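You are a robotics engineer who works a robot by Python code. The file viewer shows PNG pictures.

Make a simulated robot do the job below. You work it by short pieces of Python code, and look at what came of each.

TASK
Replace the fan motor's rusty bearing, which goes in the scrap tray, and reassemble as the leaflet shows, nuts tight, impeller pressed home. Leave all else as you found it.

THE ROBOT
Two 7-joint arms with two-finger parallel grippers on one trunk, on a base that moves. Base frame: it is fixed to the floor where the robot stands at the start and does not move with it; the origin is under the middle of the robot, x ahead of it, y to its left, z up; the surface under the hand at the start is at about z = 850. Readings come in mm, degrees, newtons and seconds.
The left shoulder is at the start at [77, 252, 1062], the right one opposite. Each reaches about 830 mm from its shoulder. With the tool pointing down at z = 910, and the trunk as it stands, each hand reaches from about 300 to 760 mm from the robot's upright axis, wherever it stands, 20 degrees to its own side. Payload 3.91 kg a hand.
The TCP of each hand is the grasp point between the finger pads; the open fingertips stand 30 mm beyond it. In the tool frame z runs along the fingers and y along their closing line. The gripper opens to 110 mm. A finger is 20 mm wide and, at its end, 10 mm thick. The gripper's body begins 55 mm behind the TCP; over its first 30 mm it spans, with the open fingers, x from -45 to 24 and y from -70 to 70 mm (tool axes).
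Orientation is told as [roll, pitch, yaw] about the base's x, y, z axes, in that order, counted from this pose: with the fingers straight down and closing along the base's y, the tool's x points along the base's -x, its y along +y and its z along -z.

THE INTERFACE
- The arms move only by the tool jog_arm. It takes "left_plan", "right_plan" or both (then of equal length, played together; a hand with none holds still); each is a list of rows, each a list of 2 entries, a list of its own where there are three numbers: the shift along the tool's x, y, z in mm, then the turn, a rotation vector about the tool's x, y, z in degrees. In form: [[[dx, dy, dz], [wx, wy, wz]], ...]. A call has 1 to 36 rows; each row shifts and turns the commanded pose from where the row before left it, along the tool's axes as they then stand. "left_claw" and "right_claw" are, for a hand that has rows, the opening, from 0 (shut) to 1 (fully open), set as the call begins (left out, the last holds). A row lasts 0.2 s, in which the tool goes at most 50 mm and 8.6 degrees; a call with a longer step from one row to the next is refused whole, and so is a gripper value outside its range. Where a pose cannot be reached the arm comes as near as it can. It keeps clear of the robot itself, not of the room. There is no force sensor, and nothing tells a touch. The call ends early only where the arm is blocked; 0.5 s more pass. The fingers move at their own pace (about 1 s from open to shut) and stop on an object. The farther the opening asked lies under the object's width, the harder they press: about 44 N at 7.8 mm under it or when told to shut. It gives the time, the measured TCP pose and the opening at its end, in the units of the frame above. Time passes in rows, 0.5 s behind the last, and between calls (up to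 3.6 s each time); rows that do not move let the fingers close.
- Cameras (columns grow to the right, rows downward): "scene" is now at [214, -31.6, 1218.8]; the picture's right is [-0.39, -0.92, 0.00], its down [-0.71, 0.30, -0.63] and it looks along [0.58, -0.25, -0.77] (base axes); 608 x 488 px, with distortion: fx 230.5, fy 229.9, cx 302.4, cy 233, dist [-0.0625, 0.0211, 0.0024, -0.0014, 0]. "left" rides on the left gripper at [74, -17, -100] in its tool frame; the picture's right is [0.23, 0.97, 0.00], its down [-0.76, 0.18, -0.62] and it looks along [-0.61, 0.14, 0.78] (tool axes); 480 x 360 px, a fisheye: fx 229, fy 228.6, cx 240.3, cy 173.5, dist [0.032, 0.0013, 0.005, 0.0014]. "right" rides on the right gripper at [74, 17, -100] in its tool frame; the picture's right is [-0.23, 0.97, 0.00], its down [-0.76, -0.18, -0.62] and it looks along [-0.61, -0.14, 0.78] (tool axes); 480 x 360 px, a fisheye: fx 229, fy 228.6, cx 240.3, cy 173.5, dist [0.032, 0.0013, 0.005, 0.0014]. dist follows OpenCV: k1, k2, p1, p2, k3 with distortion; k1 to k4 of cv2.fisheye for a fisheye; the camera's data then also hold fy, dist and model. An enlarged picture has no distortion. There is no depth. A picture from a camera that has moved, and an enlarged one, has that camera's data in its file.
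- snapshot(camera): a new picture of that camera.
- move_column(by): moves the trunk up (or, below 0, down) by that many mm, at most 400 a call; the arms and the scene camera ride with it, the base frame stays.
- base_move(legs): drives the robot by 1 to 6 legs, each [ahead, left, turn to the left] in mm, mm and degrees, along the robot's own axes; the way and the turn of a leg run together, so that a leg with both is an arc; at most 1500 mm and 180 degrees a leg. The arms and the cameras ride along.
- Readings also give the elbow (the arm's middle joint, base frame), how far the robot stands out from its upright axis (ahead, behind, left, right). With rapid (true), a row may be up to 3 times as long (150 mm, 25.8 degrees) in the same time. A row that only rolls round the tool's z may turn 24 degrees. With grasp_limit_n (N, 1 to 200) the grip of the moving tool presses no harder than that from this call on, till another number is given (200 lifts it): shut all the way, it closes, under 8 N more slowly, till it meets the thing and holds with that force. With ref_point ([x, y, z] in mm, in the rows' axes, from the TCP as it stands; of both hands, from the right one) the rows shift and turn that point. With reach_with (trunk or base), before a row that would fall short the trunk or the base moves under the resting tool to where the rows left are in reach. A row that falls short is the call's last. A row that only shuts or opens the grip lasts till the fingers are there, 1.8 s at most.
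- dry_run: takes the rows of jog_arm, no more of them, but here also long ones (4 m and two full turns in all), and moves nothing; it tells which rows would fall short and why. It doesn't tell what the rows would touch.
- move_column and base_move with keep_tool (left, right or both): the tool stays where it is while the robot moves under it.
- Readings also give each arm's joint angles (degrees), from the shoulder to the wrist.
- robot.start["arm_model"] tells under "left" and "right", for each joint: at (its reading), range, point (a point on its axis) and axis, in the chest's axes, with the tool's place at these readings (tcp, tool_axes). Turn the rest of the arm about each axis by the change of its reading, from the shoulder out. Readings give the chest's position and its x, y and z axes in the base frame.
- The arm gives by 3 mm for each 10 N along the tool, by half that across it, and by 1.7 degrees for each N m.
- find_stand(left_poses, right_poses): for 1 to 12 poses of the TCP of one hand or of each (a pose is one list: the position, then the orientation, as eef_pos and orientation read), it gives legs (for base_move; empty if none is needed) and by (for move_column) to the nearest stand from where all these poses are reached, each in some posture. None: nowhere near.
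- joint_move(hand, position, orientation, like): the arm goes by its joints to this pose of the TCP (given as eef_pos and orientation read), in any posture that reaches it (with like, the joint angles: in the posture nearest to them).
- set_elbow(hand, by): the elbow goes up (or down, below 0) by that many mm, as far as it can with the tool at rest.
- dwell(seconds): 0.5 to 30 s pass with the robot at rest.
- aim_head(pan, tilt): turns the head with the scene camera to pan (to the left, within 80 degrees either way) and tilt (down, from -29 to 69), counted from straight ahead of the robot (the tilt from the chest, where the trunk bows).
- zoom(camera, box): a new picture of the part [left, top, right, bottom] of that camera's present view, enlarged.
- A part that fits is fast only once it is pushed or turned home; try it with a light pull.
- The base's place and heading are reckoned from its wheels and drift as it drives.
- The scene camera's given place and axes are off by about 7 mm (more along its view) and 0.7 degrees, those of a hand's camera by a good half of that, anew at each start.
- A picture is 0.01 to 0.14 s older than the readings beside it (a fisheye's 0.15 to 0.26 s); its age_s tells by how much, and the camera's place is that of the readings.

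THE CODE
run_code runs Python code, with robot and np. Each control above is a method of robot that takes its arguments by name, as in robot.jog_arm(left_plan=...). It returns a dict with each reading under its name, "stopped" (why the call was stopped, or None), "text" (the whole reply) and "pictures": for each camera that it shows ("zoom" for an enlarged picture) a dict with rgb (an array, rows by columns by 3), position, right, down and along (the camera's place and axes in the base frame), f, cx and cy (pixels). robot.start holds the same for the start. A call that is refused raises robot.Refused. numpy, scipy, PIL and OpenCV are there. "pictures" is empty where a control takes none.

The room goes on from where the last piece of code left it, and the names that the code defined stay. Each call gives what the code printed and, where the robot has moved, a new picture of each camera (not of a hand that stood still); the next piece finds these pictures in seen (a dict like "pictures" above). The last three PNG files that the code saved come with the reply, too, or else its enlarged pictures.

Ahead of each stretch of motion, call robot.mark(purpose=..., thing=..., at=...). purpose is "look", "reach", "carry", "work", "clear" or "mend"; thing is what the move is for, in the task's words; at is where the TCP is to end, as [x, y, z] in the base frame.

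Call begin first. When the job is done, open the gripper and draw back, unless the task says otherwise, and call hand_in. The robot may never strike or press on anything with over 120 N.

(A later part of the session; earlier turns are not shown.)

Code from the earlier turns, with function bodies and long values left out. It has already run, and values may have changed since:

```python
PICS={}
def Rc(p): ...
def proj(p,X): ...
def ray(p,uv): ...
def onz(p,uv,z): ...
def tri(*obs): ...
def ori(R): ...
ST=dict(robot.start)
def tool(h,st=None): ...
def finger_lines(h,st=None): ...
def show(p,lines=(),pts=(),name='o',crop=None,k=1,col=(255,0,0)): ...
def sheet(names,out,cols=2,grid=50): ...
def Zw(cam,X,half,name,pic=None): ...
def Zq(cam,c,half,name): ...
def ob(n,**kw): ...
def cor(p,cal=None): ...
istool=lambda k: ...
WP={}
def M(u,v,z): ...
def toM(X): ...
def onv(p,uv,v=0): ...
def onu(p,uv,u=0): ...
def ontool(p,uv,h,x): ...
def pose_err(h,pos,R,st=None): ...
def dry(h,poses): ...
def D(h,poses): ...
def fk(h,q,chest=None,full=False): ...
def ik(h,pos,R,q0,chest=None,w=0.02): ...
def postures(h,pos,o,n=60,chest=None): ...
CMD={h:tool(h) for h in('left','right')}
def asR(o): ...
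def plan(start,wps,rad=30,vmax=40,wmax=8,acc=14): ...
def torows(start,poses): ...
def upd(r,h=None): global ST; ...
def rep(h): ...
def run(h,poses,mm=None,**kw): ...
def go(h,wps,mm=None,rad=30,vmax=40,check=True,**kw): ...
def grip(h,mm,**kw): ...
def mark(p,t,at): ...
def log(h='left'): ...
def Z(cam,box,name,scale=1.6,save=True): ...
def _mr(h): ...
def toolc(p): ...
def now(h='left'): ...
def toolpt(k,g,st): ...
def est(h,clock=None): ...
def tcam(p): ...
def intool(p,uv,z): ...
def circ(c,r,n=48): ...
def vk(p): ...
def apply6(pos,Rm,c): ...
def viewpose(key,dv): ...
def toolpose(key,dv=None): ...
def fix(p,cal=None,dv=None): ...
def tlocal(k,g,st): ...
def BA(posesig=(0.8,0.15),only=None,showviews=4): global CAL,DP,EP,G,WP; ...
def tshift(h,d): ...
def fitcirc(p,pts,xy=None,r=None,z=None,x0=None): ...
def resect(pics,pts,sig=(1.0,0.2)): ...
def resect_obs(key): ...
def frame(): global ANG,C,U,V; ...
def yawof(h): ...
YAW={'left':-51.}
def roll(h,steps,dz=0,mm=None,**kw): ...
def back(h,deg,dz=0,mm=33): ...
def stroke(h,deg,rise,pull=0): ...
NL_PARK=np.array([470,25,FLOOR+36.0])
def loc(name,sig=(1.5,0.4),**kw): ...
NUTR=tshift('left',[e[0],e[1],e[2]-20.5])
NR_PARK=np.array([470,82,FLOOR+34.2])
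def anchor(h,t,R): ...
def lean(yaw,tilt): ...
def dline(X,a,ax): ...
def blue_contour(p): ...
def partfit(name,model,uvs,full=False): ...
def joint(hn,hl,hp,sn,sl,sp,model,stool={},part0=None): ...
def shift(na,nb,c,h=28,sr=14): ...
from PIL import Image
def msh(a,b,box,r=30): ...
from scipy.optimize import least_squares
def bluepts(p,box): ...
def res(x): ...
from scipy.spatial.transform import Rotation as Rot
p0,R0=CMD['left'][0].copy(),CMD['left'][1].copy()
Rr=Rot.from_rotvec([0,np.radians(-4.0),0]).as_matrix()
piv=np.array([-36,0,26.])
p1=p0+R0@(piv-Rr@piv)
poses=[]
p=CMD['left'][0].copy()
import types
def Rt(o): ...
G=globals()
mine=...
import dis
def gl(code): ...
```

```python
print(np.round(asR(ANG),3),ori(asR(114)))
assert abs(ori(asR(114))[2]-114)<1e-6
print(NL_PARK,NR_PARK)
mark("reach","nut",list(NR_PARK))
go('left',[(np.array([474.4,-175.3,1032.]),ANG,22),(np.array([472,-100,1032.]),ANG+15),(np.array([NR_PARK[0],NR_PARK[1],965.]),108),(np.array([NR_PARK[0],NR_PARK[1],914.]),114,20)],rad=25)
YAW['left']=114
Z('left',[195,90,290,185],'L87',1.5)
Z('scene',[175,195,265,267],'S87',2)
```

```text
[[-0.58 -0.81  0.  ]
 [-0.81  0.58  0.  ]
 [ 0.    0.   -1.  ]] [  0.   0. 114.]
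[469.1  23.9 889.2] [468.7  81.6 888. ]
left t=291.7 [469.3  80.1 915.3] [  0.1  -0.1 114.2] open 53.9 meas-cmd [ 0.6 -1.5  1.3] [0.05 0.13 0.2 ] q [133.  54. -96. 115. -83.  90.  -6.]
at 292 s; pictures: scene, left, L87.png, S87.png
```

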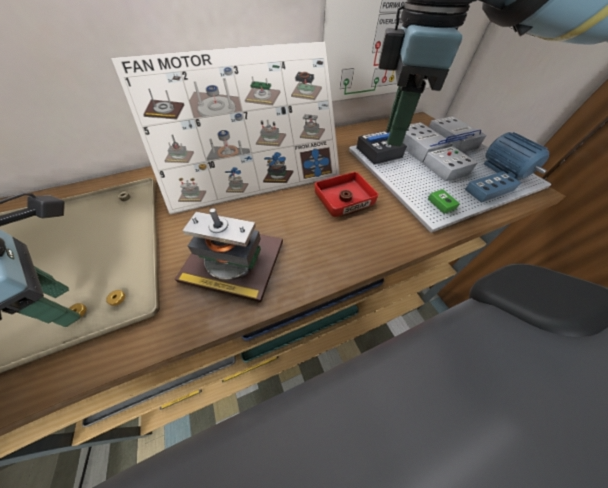

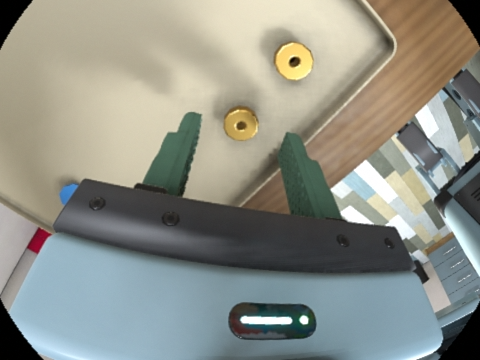

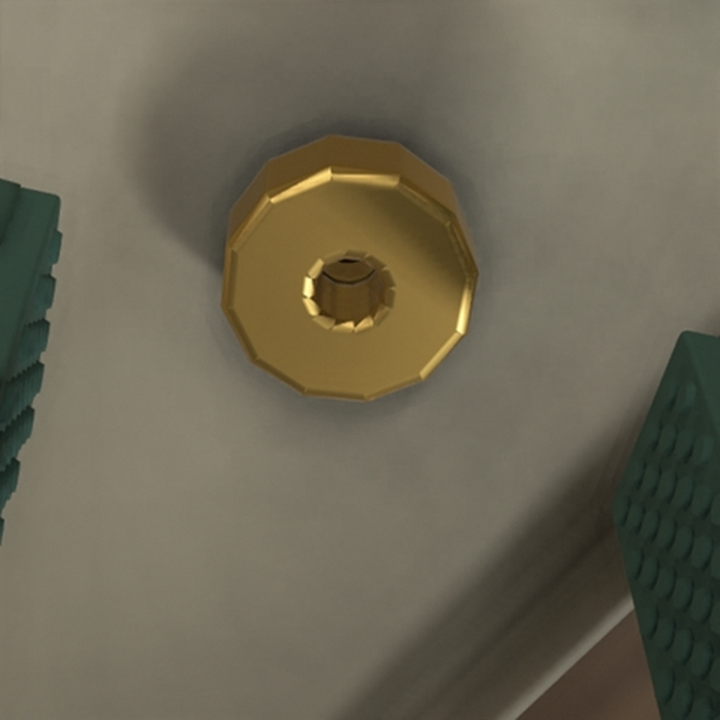

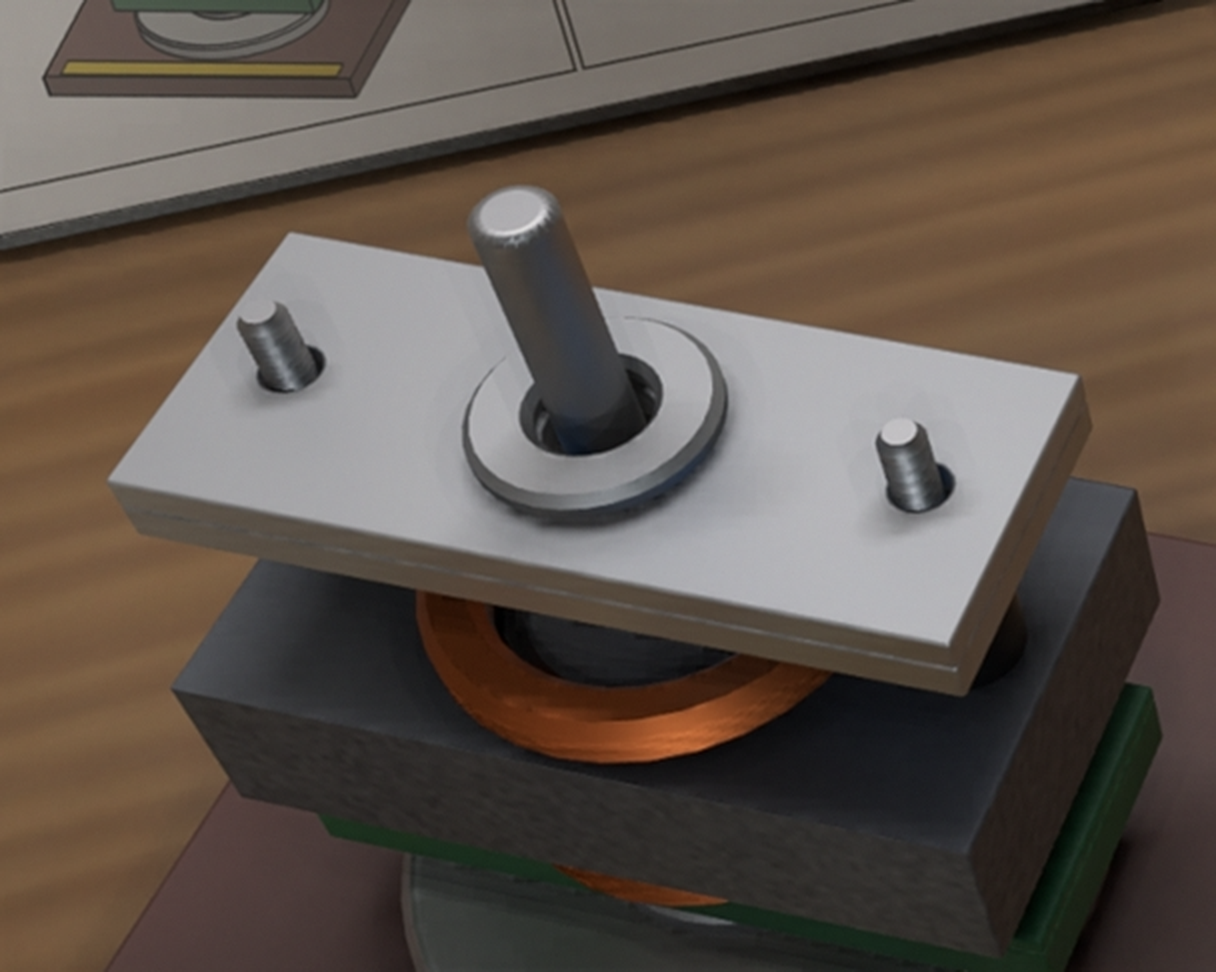

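```python
def nutfit(name,verts,z):
    Xs=np.array([intool(PICS[name],uv,z)[:2] for uv in verts])
    sol=least_squares(lambda x:np.hypot(Xs[:,0]-x[0],Xs[:,1]-x[1])-x[2],[0,0,13])
    an=np.degrees(np.arctan2(Xs[:,1]-sol.x[1],Xs[:,0]-sol.x[0]))
    ph=np.degrees(np.angle(np.exp(1j*np.radians(an*12)).sum()))/12
    print(name,'z',z,'centre,r',sol.x,'vertex phase',round(ph,1))
    return sol.x,ph
vs=[(331,168),(400,175),(455,215),(479,273),(466,333),(424,380),(370,400),(304,397),(250,362),(221,307),(228,245),(268,194)]
for z in (47,48): nutfit('L87',vs,z); print(intool(PICS['L87'],(349,291),z))
print(intool(PICS['L11'],(356,411),20.5))
Image.fromarray(PICS['L11']['rgb']).save('cmp.png')
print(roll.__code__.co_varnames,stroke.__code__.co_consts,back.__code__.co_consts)
dis.dis(stroke);dis.dis(back)
```

```text
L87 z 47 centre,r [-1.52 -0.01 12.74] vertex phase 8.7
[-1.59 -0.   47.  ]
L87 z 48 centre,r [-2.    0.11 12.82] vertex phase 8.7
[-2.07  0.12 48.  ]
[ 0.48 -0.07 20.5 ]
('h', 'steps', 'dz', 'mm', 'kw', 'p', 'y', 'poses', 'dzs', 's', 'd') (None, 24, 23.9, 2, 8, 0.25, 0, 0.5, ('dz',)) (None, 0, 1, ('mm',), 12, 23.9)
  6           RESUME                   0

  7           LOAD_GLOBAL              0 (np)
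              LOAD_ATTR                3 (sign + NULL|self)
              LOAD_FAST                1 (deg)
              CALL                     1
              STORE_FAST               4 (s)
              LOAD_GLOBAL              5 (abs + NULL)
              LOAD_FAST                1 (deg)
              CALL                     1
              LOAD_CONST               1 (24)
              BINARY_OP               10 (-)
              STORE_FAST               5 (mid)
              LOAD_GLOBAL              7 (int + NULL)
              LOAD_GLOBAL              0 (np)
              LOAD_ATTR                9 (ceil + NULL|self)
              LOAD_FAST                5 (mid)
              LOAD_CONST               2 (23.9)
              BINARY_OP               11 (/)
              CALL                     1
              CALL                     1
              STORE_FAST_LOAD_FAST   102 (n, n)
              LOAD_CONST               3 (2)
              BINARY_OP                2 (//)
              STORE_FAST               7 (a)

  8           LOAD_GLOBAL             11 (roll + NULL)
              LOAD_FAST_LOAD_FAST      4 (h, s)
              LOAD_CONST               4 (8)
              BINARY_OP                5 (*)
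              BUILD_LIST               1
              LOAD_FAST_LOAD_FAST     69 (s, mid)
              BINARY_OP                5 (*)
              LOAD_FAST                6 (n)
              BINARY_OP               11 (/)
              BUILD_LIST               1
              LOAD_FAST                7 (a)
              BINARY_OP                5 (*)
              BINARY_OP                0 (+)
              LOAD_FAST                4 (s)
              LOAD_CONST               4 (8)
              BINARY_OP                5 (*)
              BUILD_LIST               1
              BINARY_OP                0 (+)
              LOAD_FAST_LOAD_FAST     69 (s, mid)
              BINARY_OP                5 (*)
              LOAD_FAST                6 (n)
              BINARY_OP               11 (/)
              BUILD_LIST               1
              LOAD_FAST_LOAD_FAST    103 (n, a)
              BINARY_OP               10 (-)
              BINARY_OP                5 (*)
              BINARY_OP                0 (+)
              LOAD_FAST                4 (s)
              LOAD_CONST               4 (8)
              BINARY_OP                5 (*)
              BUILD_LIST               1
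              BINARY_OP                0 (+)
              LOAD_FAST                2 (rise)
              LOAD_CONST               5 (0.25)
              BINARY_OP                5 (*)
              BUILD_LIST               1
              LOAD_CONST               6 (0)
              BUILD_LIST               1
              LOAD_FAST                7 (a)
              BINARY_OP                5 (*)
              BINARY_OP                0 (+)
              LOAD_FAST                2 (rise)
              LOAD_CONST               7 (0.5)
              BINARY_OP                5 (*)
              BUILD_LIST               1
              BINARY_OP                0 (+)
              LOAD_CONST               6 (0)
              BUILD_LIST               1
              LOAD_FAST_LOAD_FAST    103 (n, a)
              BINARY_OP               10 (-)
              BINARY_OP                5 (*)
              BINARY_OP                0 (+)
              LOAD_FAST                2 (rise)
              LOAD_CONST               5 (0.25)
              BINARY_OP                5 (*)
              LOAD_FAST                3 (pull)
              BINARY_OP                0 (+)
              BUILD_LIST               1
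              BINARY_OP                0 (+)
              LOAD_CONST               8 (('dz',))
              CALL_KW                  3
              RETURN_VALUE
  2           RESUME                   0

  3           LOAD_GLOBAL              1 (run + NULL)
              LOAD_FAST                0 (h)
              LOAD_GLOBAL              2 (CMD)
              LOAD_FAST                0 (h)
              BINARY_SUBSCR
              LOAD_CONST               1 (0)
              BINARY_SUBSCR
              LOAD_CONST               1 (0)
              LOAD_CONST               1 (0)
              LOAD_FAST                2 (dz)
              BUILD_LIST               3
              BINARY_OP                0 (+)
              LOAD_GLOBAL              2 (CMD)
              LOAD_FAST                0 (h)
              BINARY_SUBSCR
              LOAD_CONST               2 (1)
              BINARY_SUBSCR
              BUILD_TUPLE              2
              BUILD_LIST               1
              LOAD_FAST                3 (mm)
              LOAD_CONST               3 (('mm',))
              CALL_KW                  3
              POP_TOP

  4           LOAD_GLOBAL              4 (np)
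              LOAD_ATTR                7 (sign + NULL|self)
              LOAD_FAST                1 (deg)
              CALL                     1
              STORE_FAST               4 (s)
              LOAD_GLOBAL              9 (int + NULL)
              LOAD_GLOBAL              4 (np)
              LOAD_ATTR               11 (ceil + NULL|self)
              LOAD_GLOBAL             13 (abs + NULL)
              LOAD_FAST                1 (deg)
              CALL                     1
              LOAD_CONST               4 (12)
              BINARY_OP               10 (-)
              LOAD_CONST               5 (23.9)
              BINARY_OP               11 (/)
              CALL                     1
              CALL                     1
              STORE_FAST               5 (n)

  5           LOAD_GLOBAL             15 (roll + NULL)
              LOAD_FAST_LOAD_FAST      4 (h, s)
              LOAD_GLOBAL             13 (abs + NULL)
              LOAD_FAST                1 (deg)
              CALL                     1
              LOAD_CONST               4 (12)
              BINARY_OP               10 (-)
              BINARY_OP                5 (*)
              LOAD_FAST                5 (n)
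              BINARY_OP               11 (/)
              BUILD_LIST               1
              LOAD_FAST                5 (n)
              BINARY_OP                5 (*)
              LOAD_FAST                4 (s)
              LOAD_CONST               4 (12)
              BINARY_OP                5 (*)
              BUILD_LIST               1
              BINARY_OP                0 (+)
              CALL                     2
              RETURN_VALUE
at 292 s; pictures: cmp.png
```

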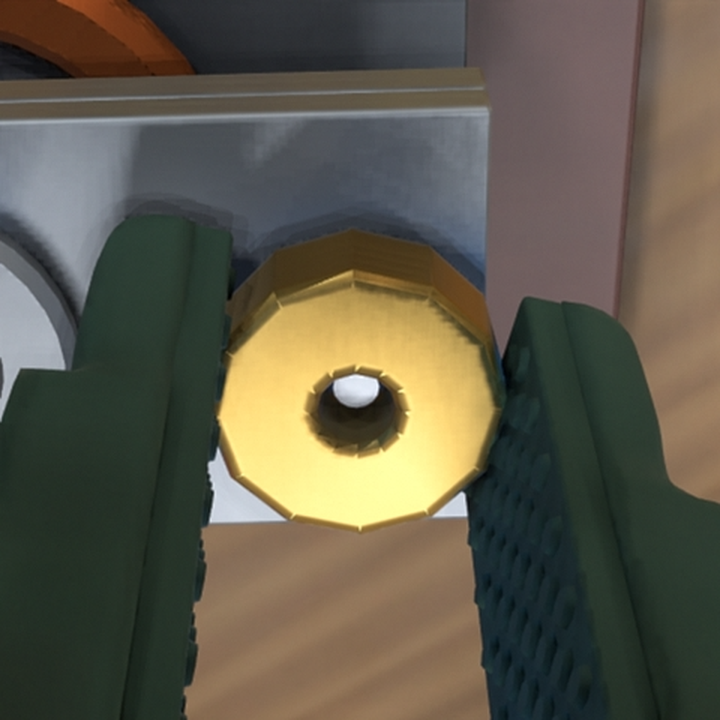

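```python
x11,_=nutfit('L11',[(355,272),(433,287),(485,338),(501,408),(484,473),(429,518),(360,531),(292,517),(240,478),(217,417),(228,352),(275,294)],20.5)
best=None
for z in np.arange(45,50.1,0.5):
    Xs=np.array([intool(PICS['L87'],uv,z)[:2] for uv in vs]);cc=Xs.mean(0);rr=np.linalg.norm(Xs-cc,axis=1).mean()
    if best is None or abs(rr-x11[2])<best[0]: best=(abs(rr-x11[2]),z,cc)
print(best)
zt=47.6
cn=intool(PICS['L87'],(349,291),zt);print(cn)
pp=CMD['left'][0]+CMD['left'][1]@np.array([cn[0],cn[1],0]);pp[2]=888.0
print(pp)
```

```text
L11 z 20.5 centre,r [ 0.72  0.21 12.52] vertex phase 15.0
(np.float64(0.04120664251320605), np.float64(45.0), array([-0.53, -0.2 ]))
[-1.88  0.07 47.6 ]
[467.87  83.29 888.  ]
at 292 s; pictures: none, as the robot has not moved
```

```python
pp=CMD['left'][0]+CMD['left'][1]@np.array([-1.4,0,0]);pp[2]=888.3
go('left',[(pp,120.3,9)],mm=34);YAW['left']=120.3
Z('left',[195,90,290,185],'L88a',1.5)
grip('left',0)
Z('left',[195,90,290,185],'L88',1.5)
```

```text
left t=293.0 [468.5  83.1 887.9] [  0.3  -0.3 120.2] open 34.2 meas-cmd [ 0.37  0.22 -0.4 ] [ 0.11  0.41 -0.1 ] q [131.  55. -98. 116. -85.  87.   0.]
left t=293.5 [467.2  82.1 889.3] [ -0.2   0.1 120.1] open 23.9 meas-cmd [-0.93 -0.78  1.  ] [ 0.01 -0.22 -0.2 ] q [131.  55. -98. 116. -86.  87.   1.]
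at 294 s; pictures: scene, left, L88a.png, L88.png
```

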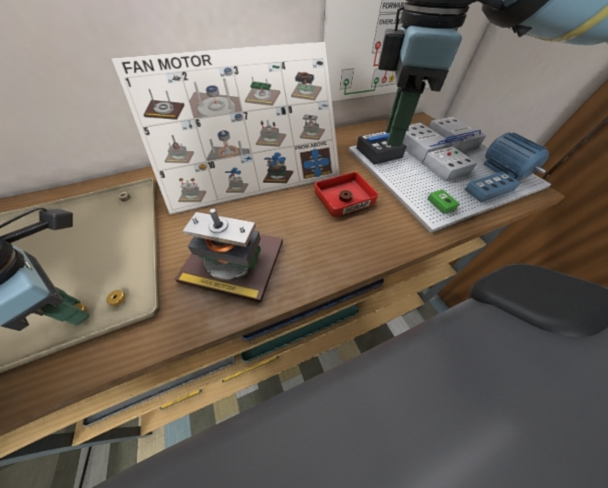

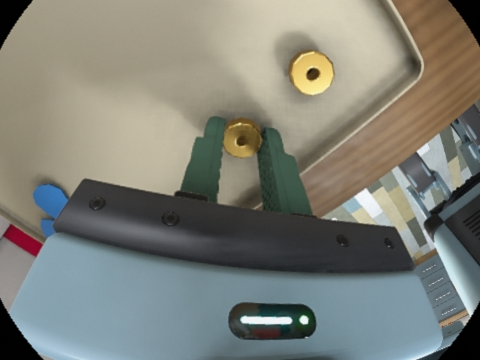

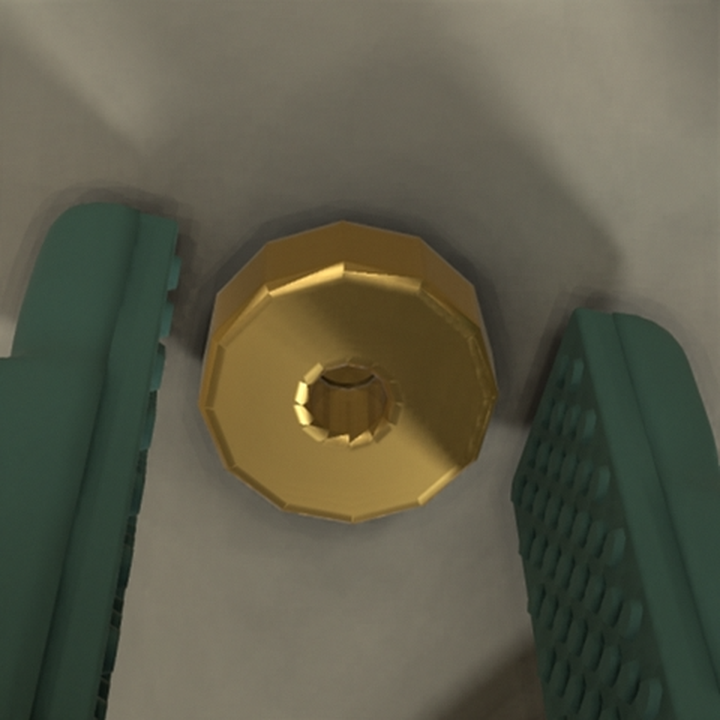

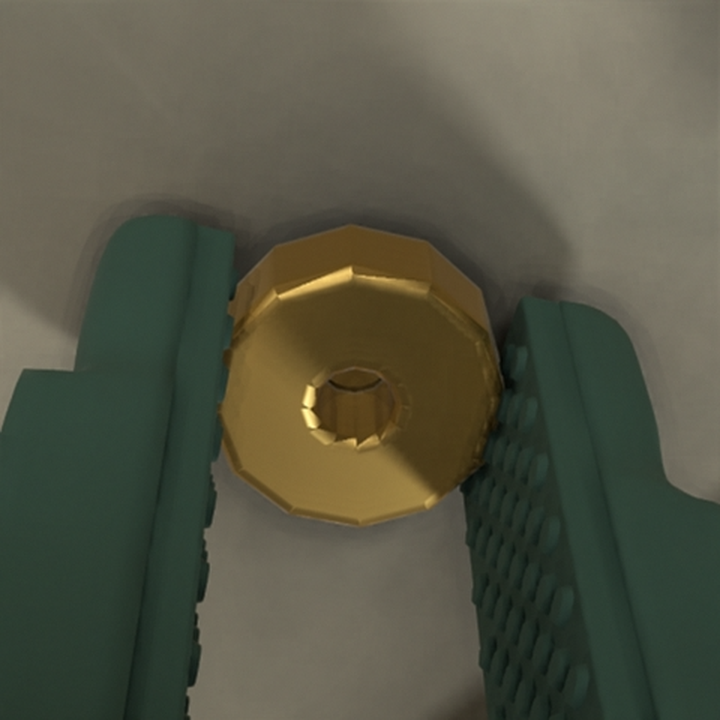

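```python
pp=CMD['left'][0].copy()
tg=M(-40,0,1002)+np.array([0.2,-1.0,0])
mark("carry","nut",list(M(-40,0,993)))
go('left',[(pp+np.array([0,0,50]),125,25),(np.array([462,-60,1040.]),205),(np.array([tg[0],tg[1],1040.]),270),(tg,279,14)],rad=25);YAW['left']=279
Z('left',[195,90,290,185],'L89b',1.5)
Z('left',[150,20,340,210],'L89',2)
Z('scene',[150,120,300,305],'S89',2)
```

```text
left t=299.0 [ 450.6 -207.6 1001.5] [ -0.1  -0.1 -81.1] open 23.9 meas-cmd [-0.81 -0.26 -0.5 ] [-0.11  0.08 -0.1 ] q [ 162.    4. -113.   92.  -49.   73.  172.]
at 299 s; pictures: scene, left, L89b.png, L89.png, S89.png
```

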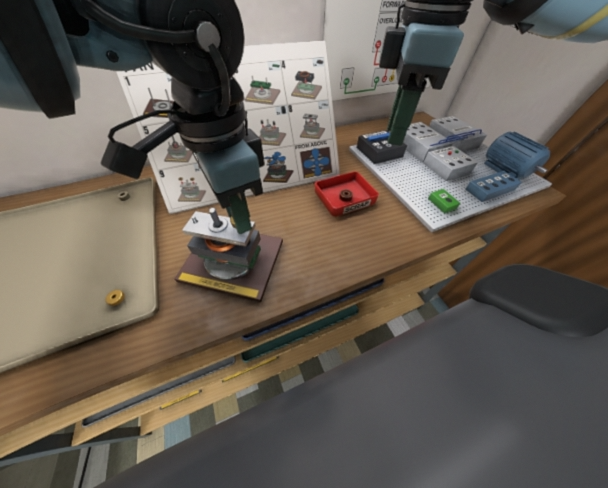

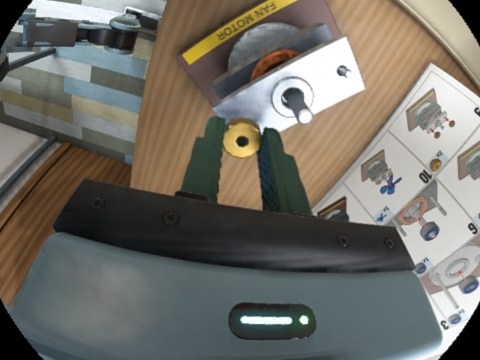

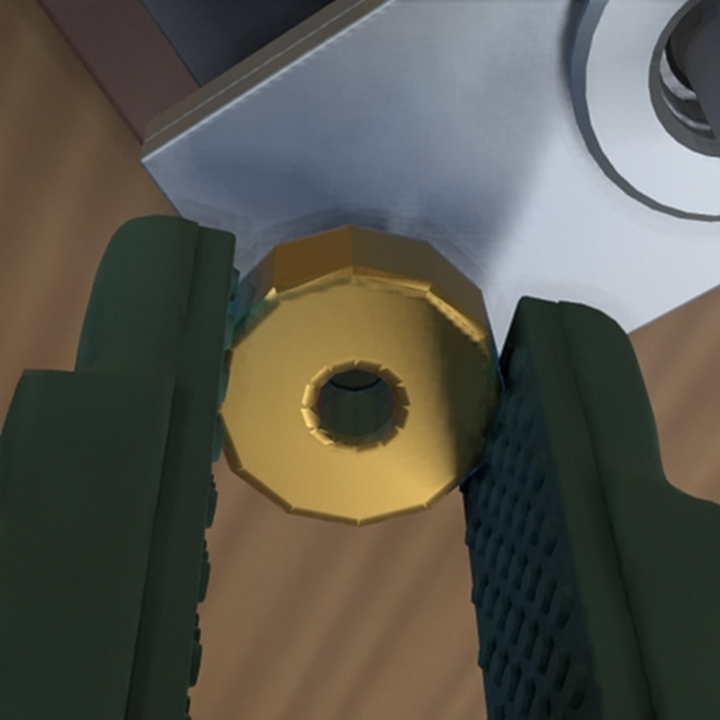

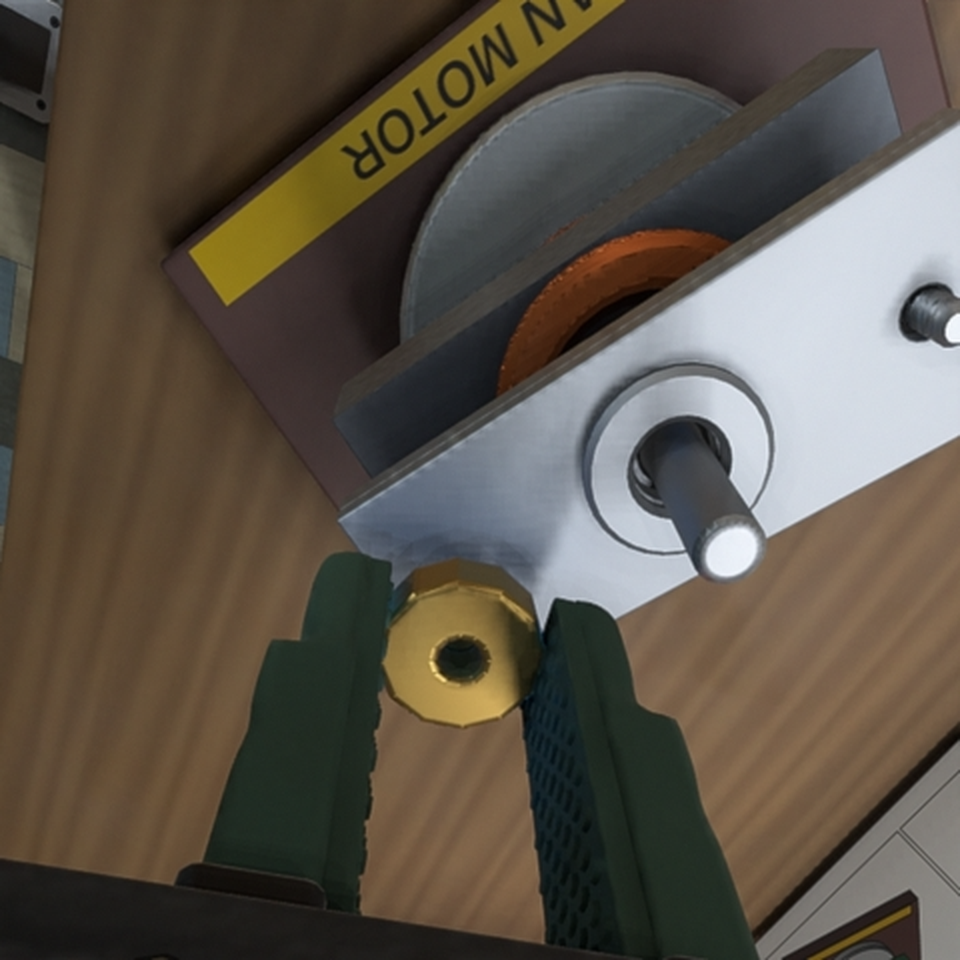

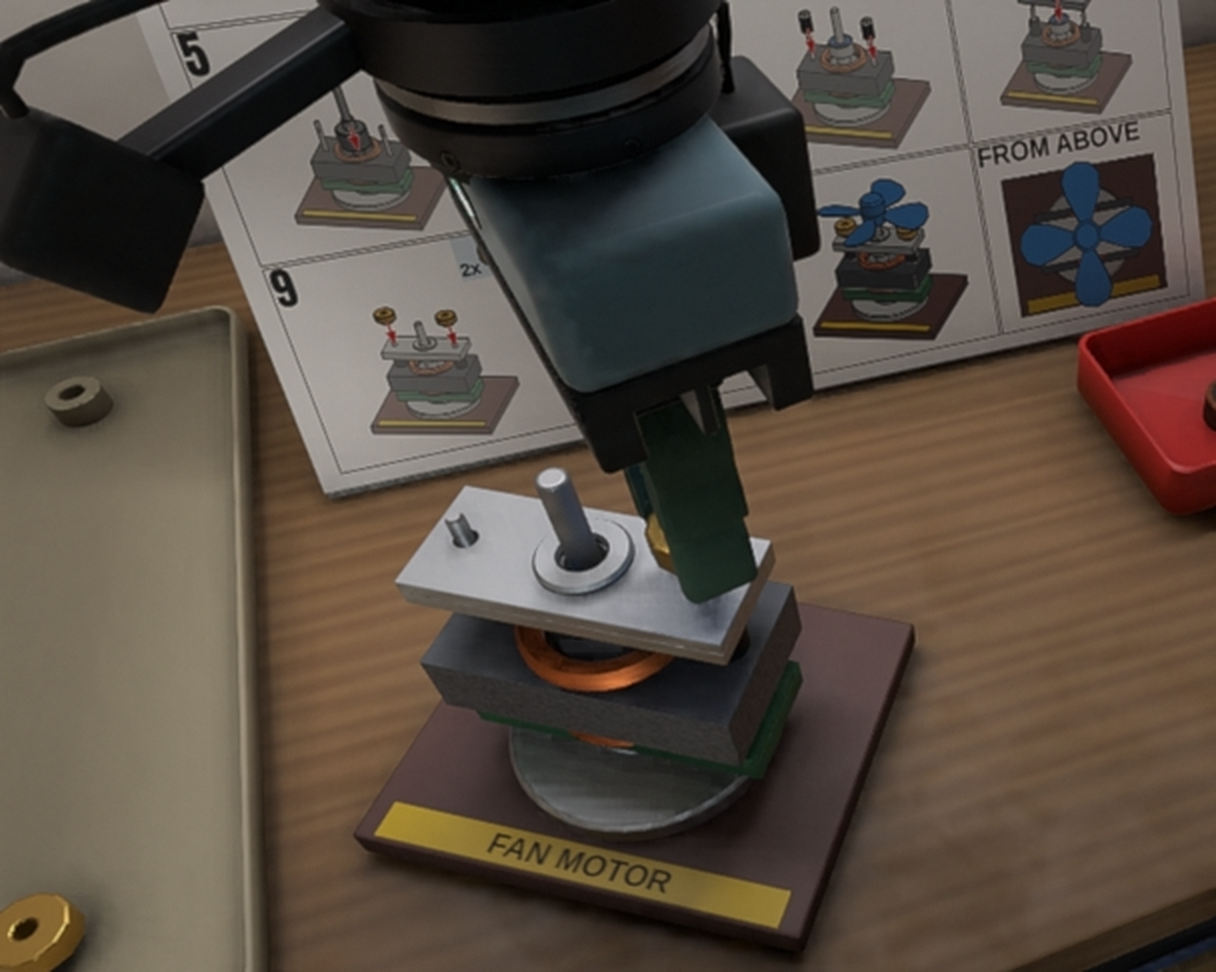

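```python
t,R=loc('L89',labNR=(189,252),labFR=(227,305),stFRt=(335,420),stFLt=(878,50),shaft=(730,551,3),studL=(958,329,2),plFRt=(339,520,4))
print('stud in tool',R.T@(WP['studR']-t))
print('nut top centre',intool(PICS['L89b'],(356,406),21.0),intool(PICS['L89'],(461,659),21.0))
Z('left',[180,0,400,200],'L89c',2.2)
```

```text
tool [ 449.33 -206.31 1001.85] [  0.19  -0.23 -80.96] motor frame [ -41.08   -1.55 1001.85] fit 1.6 tool-cmd [-2.09  1.03 -0.15]
stud in tool [-0.18  1.65 40.6 ]
nut top centre [ 0.68 -0.12 21.  ] [ 0.95 -0.15 21.  ]
at 299 s; pictures: L89c.png
```

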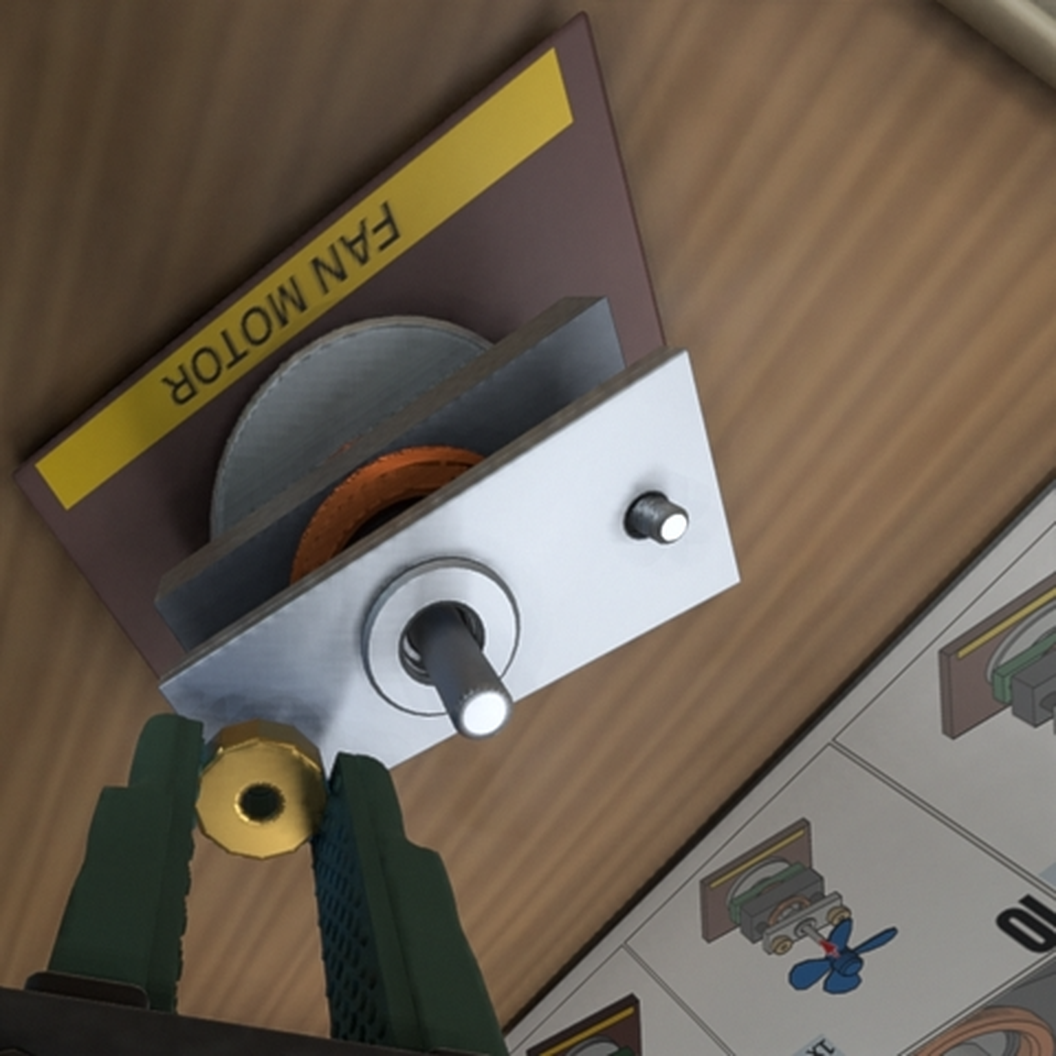

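```python
t2,R2=loc('L89c',labNR=(35,464),labFR=(66,509),labNL=(554,47),labFL=(573,121),stFRt=(155,604),stFLt=(606,298),shaft=(484,712,3),studL=(675,527),plFRt=(160,688,4),plFLt=(686,350,4),plBLt=(739,581,4))
print('stud in tool',R2.T@(WP['studR']-t2))
print('nut',intool(PICS['L89c'],(260,802),21.0))
for nm,uv in (('plFRt',(160,688)),('plFLt',(686,350)),('plBLt',(739,581))):
    print(nm,toM(onz(fix(PICS['L89c']),uv,951.5)))
```

```text
tool [ 449.37 -206.56 1001.68] [  0.26  -0.2  -81.01] motor frame [ -41.26   -1.37 1001.68] fit 1.6 tool-cmd [-2.05  0.78 -0.32]
stud in tool [ 0.05  1.6  40.43]
nut [ 1.02 -0.28 21.  ]
plFRt [-52.57 -20.7  951.5 ]
plFLt [ 50.97 -21.16 951.5 ]
plBLt [ 51.16  20.23 951.5 ]
at 299 s; pictures: none, as the robot has not moved
```

```python
pp=CMD['left'][0]+CMD['left'][1]@np.array([-0.8,1.7,0])
go('left',[(np.array([pp[0],pp[1],999.5]),279,2),(np.array([pp[0],pp[1],991.3]),279,2.2)],rad=0.5)
Z('left',[195,90,290,185],'L90b',1.5)
Z('left',[180,0,400,200],'L90c',2.2)
```

```text
left t=300.3 [ 451.9 -208.   991.8] [ -0.1   0.  -81.2] open 23.2 meas-cmd [-1.32 -0.14  0.5 ] [-0.02  0.1  -0.2 ] q [ 161.    3. -114.   92.  -50.   72.  172.]
at 300 s; pictures: scene, left, L90b.png, L90c.png
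```

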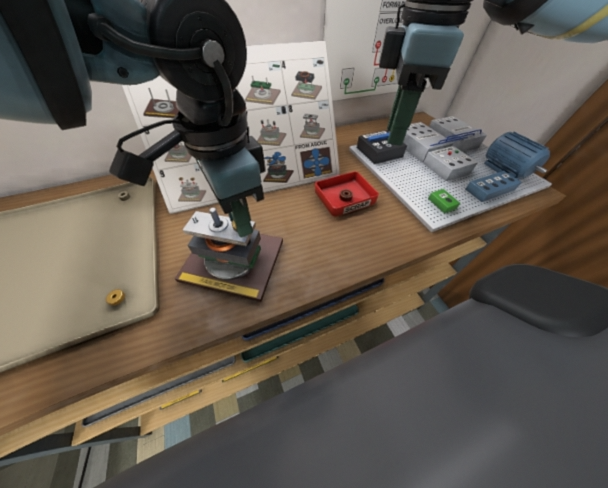

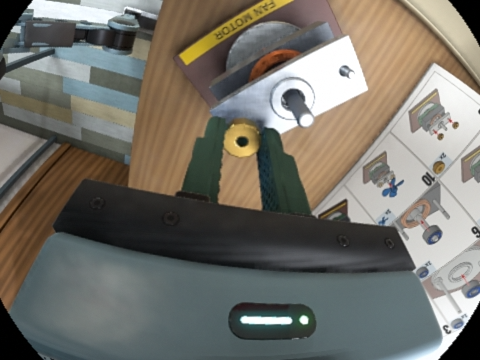

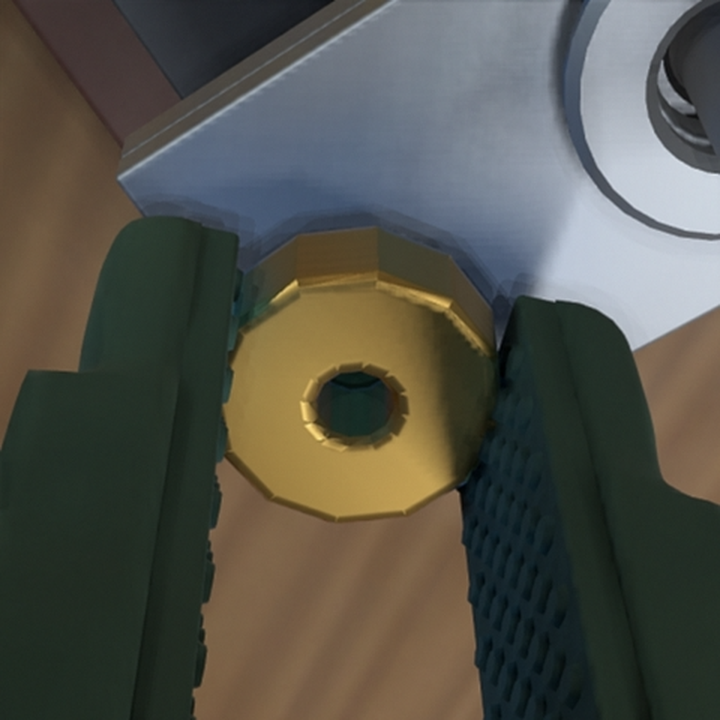

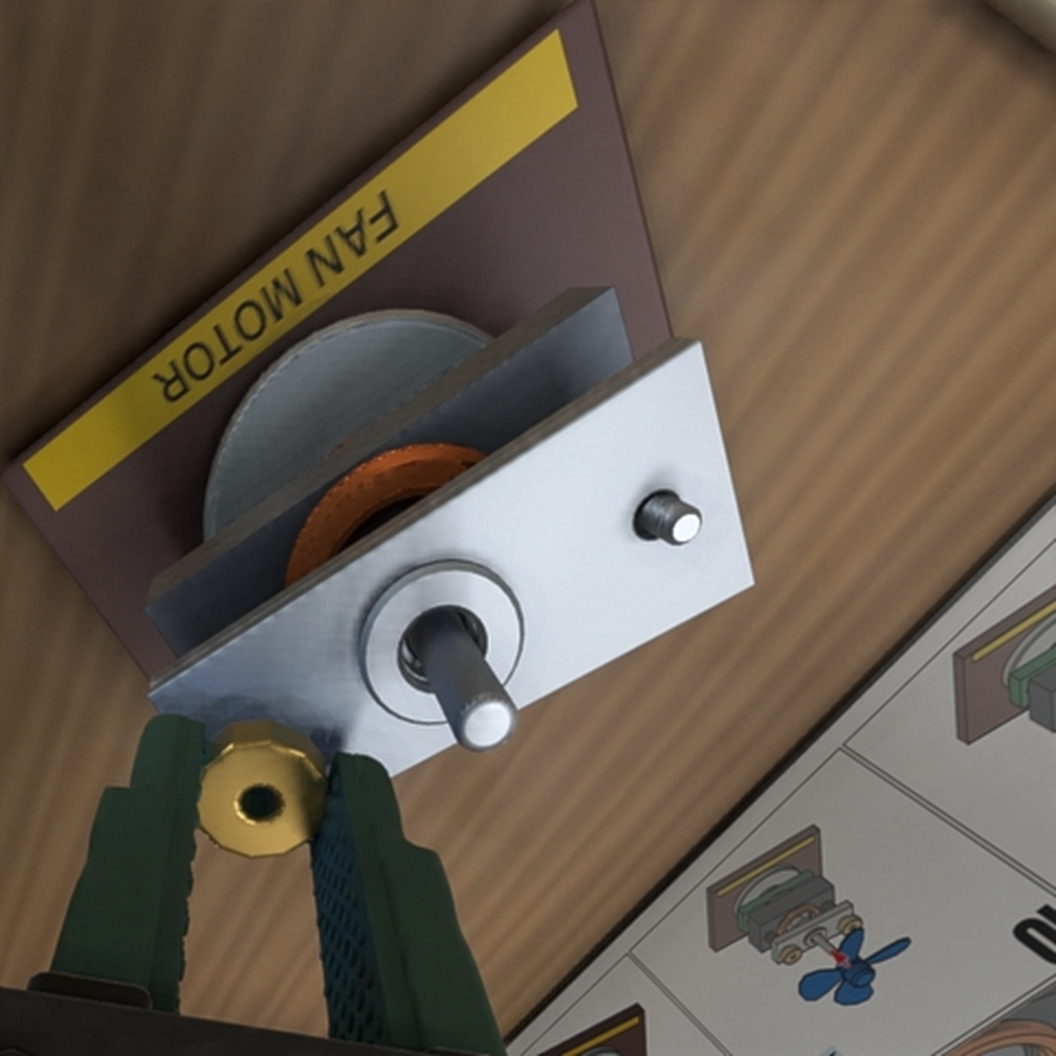

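```python
t2,R2=loc('L90c',labNR=(22,465),labFR=(55,511),labNL=(557,29),labFL=(578,106),stFRt=(145,610),stFLt=(614,287),shaft=(487,723,3),studL=(686,528),plFRt=(149,695,4),plFLt=(700,342,4),plBLt=(754,584,4))
print('stud in tool',R2.T@(WP['studR']-t2))
print('nut',intool(PICS['L90c'],(260,802),21.0))
print(CMD['left'][0],NUTR,M(-39.9,0,0))
```

```text
tool [ 451.29 -207.17  994.36] [  0.2   -0.13 -81.2 ] motor frame [-40.63   0.54 994.36] fit 1.3 tool-cmd [-1.93  0.7   3.06]
stud in tool [ 0.88 -0.14 33.1 ]
nut [ 1.02 -0.28 21.  ]
[ 453.22 -207.86  991.3 ] [ 449.46 -205.77  986.67] [ 451.27 -206.26    0.  ]
at 300 s; pictures: none, as the robot has not moved
```

```python
def screw(deg,d0=(0,0,0),d1=(0,0,0),d2=(0,0,0),h='left',**kw):
    sg=np.sign(deg);mid=abs(deg)-24;n_=int(np.ceil(mid/23.9));a_=n_//2
    steps=[sg*8]+[sg*mid/n_]*a_+[sg*8]+[sg*mid/n_]*(n_-a_)+[sg*8]
    ds=[d0]+[(0,0,0)]*a_+[d1]+[(0,0,0)]*(n_-a_)+[d2]
    p_=CMD[h][0].copy();y_=YAW[h];ps=[]
    for s_,d_ in zip(steps,ds):
        p_=p_+np.array(d_,float);y_+=s_;ps.append((p_.copy(),asR(y_)))
    r_=run(h,ps,**kw);YAW[h]=y_
    return r_
mark("work","nut",[452.1,-207.4,987])
c0=CMD['left'][0]
screw(-330,(452.1-c0[0],-207.4-c0[1],0),(0,0,0),(0,0,0))
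Z('left',[195,90,290,185],'L91b',1.5)
Z('left',[150,20,340,210],'L91',2)
Z('scene',[175,195,265,267],'S91',2)
print(ST['stopped'],YAW)
```

```text
left t=303.9 [ 451.  -208.6  991.7] [  0.1   0.1 -51.4] open 23.1 meas-cmd [-1.1 -1.2  0.4] [ 0.14 -0.02 -0.4 ] q [ 132.    7.  -80.   92.  -80.  101. -144.]
None {'left': np.float64(-51.00000000000008), 'right': np.float64(54.23233976169537)}
at 304 s; pictures: scene, left, L91b.png, L91.png, S91.png
```

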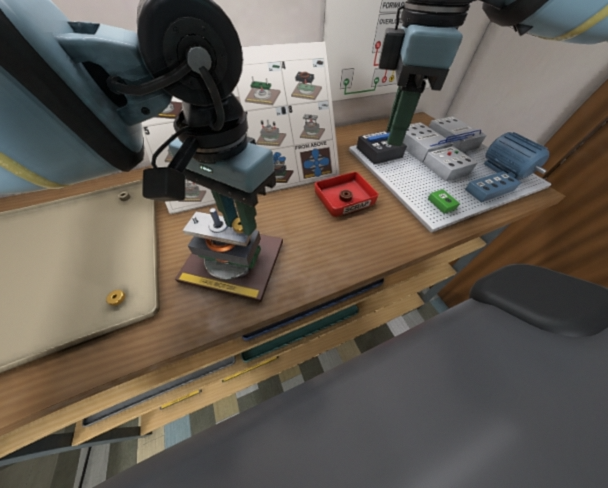

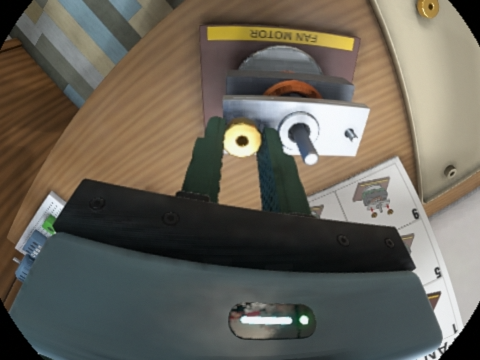

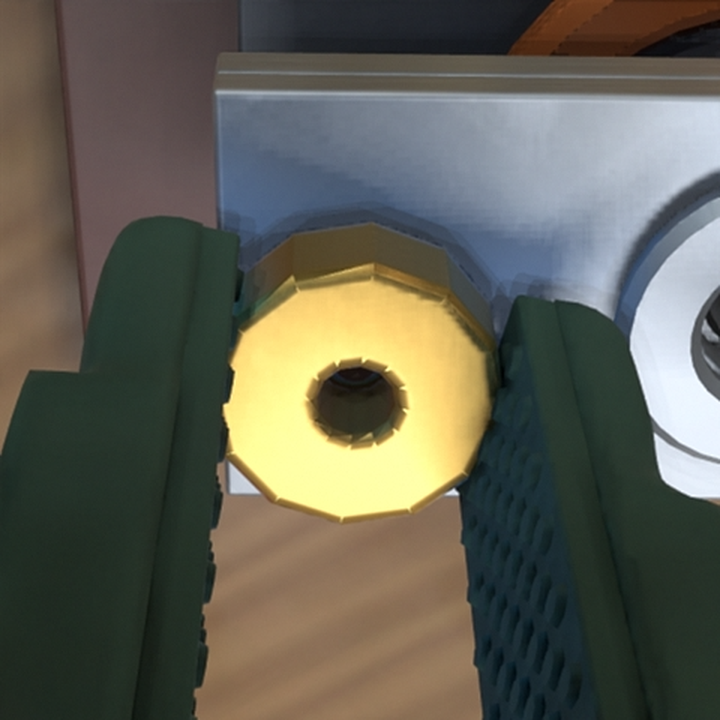

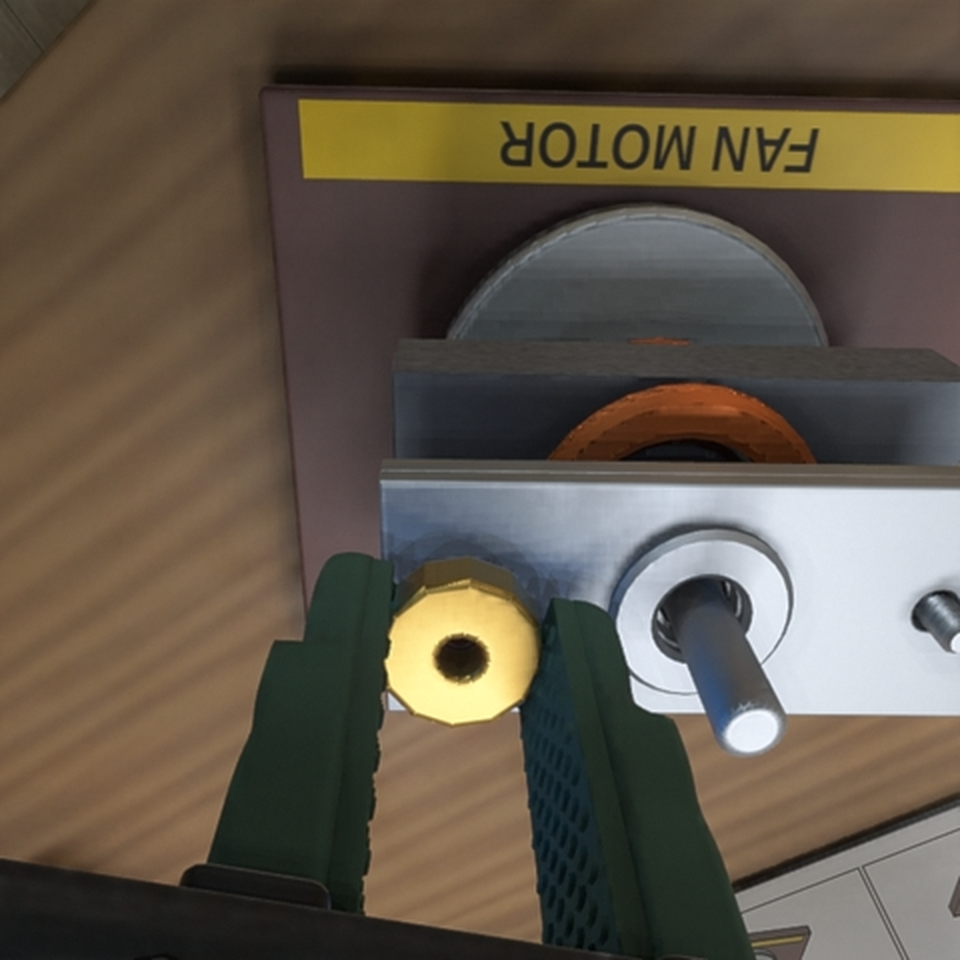

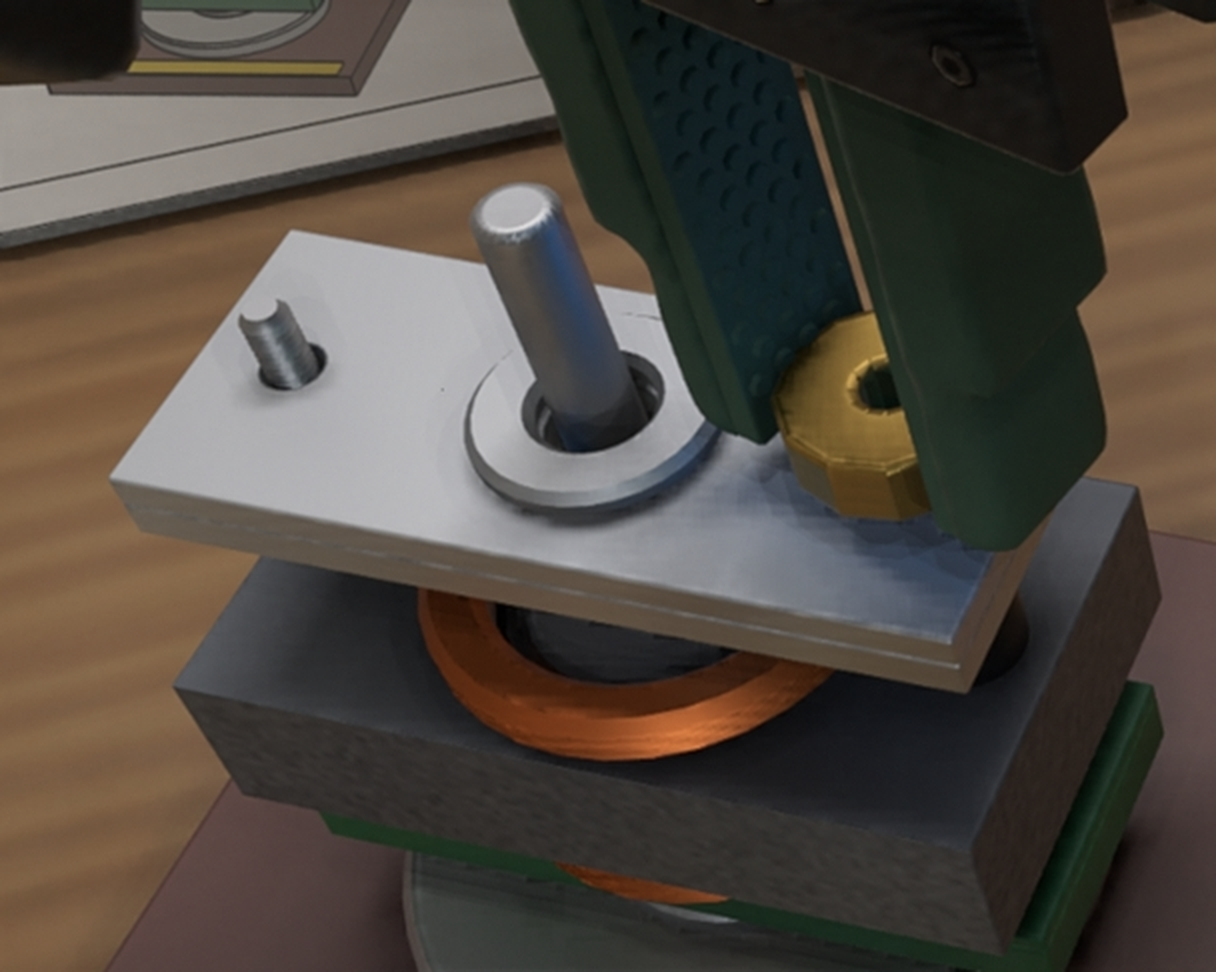

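```python
t2,R2=loc('L91',labNR=(299,99),labFR=(303,178),stFRt=(393,372),shaft=(753,731,3),plFRt=(381,480,3),plBRt=(387,710,5))
print('stud in tool',R2.T@(WP['studR']-t2),'nut top',t2[2]-21.2)
loc('S91',studL=(261,311),stFLt=(176,687),stFRt=(973,850),stBRt=(1139,487),shaft=(516,209,3))
def onaxis(name,uv,ax):
    cc=fix(PICS[name]);zs=np.arange(940,1020,0.05)
    e=[np.linalg.norm(np.array(proj(cc,np.array([ax[0],ax[1],z_]))).ravel()[:2]-uv) for z_ in zs]
    i=int(np.argmin(e));return round(zs[i],2),round(e[i],1)
print(onaxis('S91',np.array([884,384]),WP['studR']))
print([k for k in PICS if k[0]=='L' and k[1:3].isdigit() and 10<=int(k[1:3])<=27])
```

```text
tool [ 451.73 -206.25  989.9 ] [ -0.78  -0.68 -49.77] motor frame [-39.63   0.37 989.9 ] fit 2.0 tool-cmd [-0.37  1.15 -1.4 ]
stud in tool [ 0.62 -0.13 28.64] nut top 968.6976089492907
scene fit [-0.81 -0.04  0.39 -0.1   0.04  0.16] 1.697623417957099
(np.float64(969.0), np.float64(8.0))
['L10', 'L11', 'L12', 'L13', 'L14', 'L15', 'L16', 'L17', 'L18', 'L19', 'L20a', 'L20', 'L21a', 'L21', 'L22', 'L23', 'L24', 'L25a', 'L25', 'L26', 'L27']
at 304 s; pictures: none, as the robot has not moved
```

```python
back('left',330,dz=-0.8)
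Z('scene',[175,195,265,267],'S92a',2)
Z('left',[195,90,290,185],'L92a',1.5)
grip('left',0)
screw(-330,(0,0,-0.3),(0,0,-0.7),(0,0,-0.3))
Z('left',[195,90,290,185],'L92b',1.5)
Z('scene',[175,195,265,267],'S92',2)
print(ST['stopped'],YAW)
```

```text
left t=304.4 [ 452.7 -208.2  990.5] [  0.2   0.1 -51. ] open 33.2 meas-cmd [ 0.6 -0.8  0. ] [ 0.2  -0.09 -0.  ] q [ 132.    7.  -80.   92.  -80.  101. -144.]
left t=307.9 [ 451.8 -207.3  990.6] [  0.2  -0.1 -80.9] open 33.2 meas-cmd [-0.3  0.1  0.1] [-0.07 -0.21  0.1 ] q [ 161.    3. -114.   92.  -50.   72.  173.]
left t=308.4 [ 451.6 -207.4  990.7] [  0.2  -0.1 -80.9] open 24.7 meas-cmd [-0.5  0.   0.2] [-0.07 -0.21  0.1 ] q [ 161.    3. -114.   92.  -50.   72.  173.]
left t=312.0 [ 452.3 -208.6  990.5] [  0.2  -0.1 -51.3] open 24.7 meas-cmd [ 0.2 -1.2  1.3] [ 0.05 -0.22 -0.3 ] q [ 132.    7.  -80.   92.  -80.  100. -144.]
None {'left': np.float64(-51.00000000000008), 'right': np.float64(54.23233976169537)}
at 312 s; pictures: scene, L92a.png, L92b.png, S92.png
```

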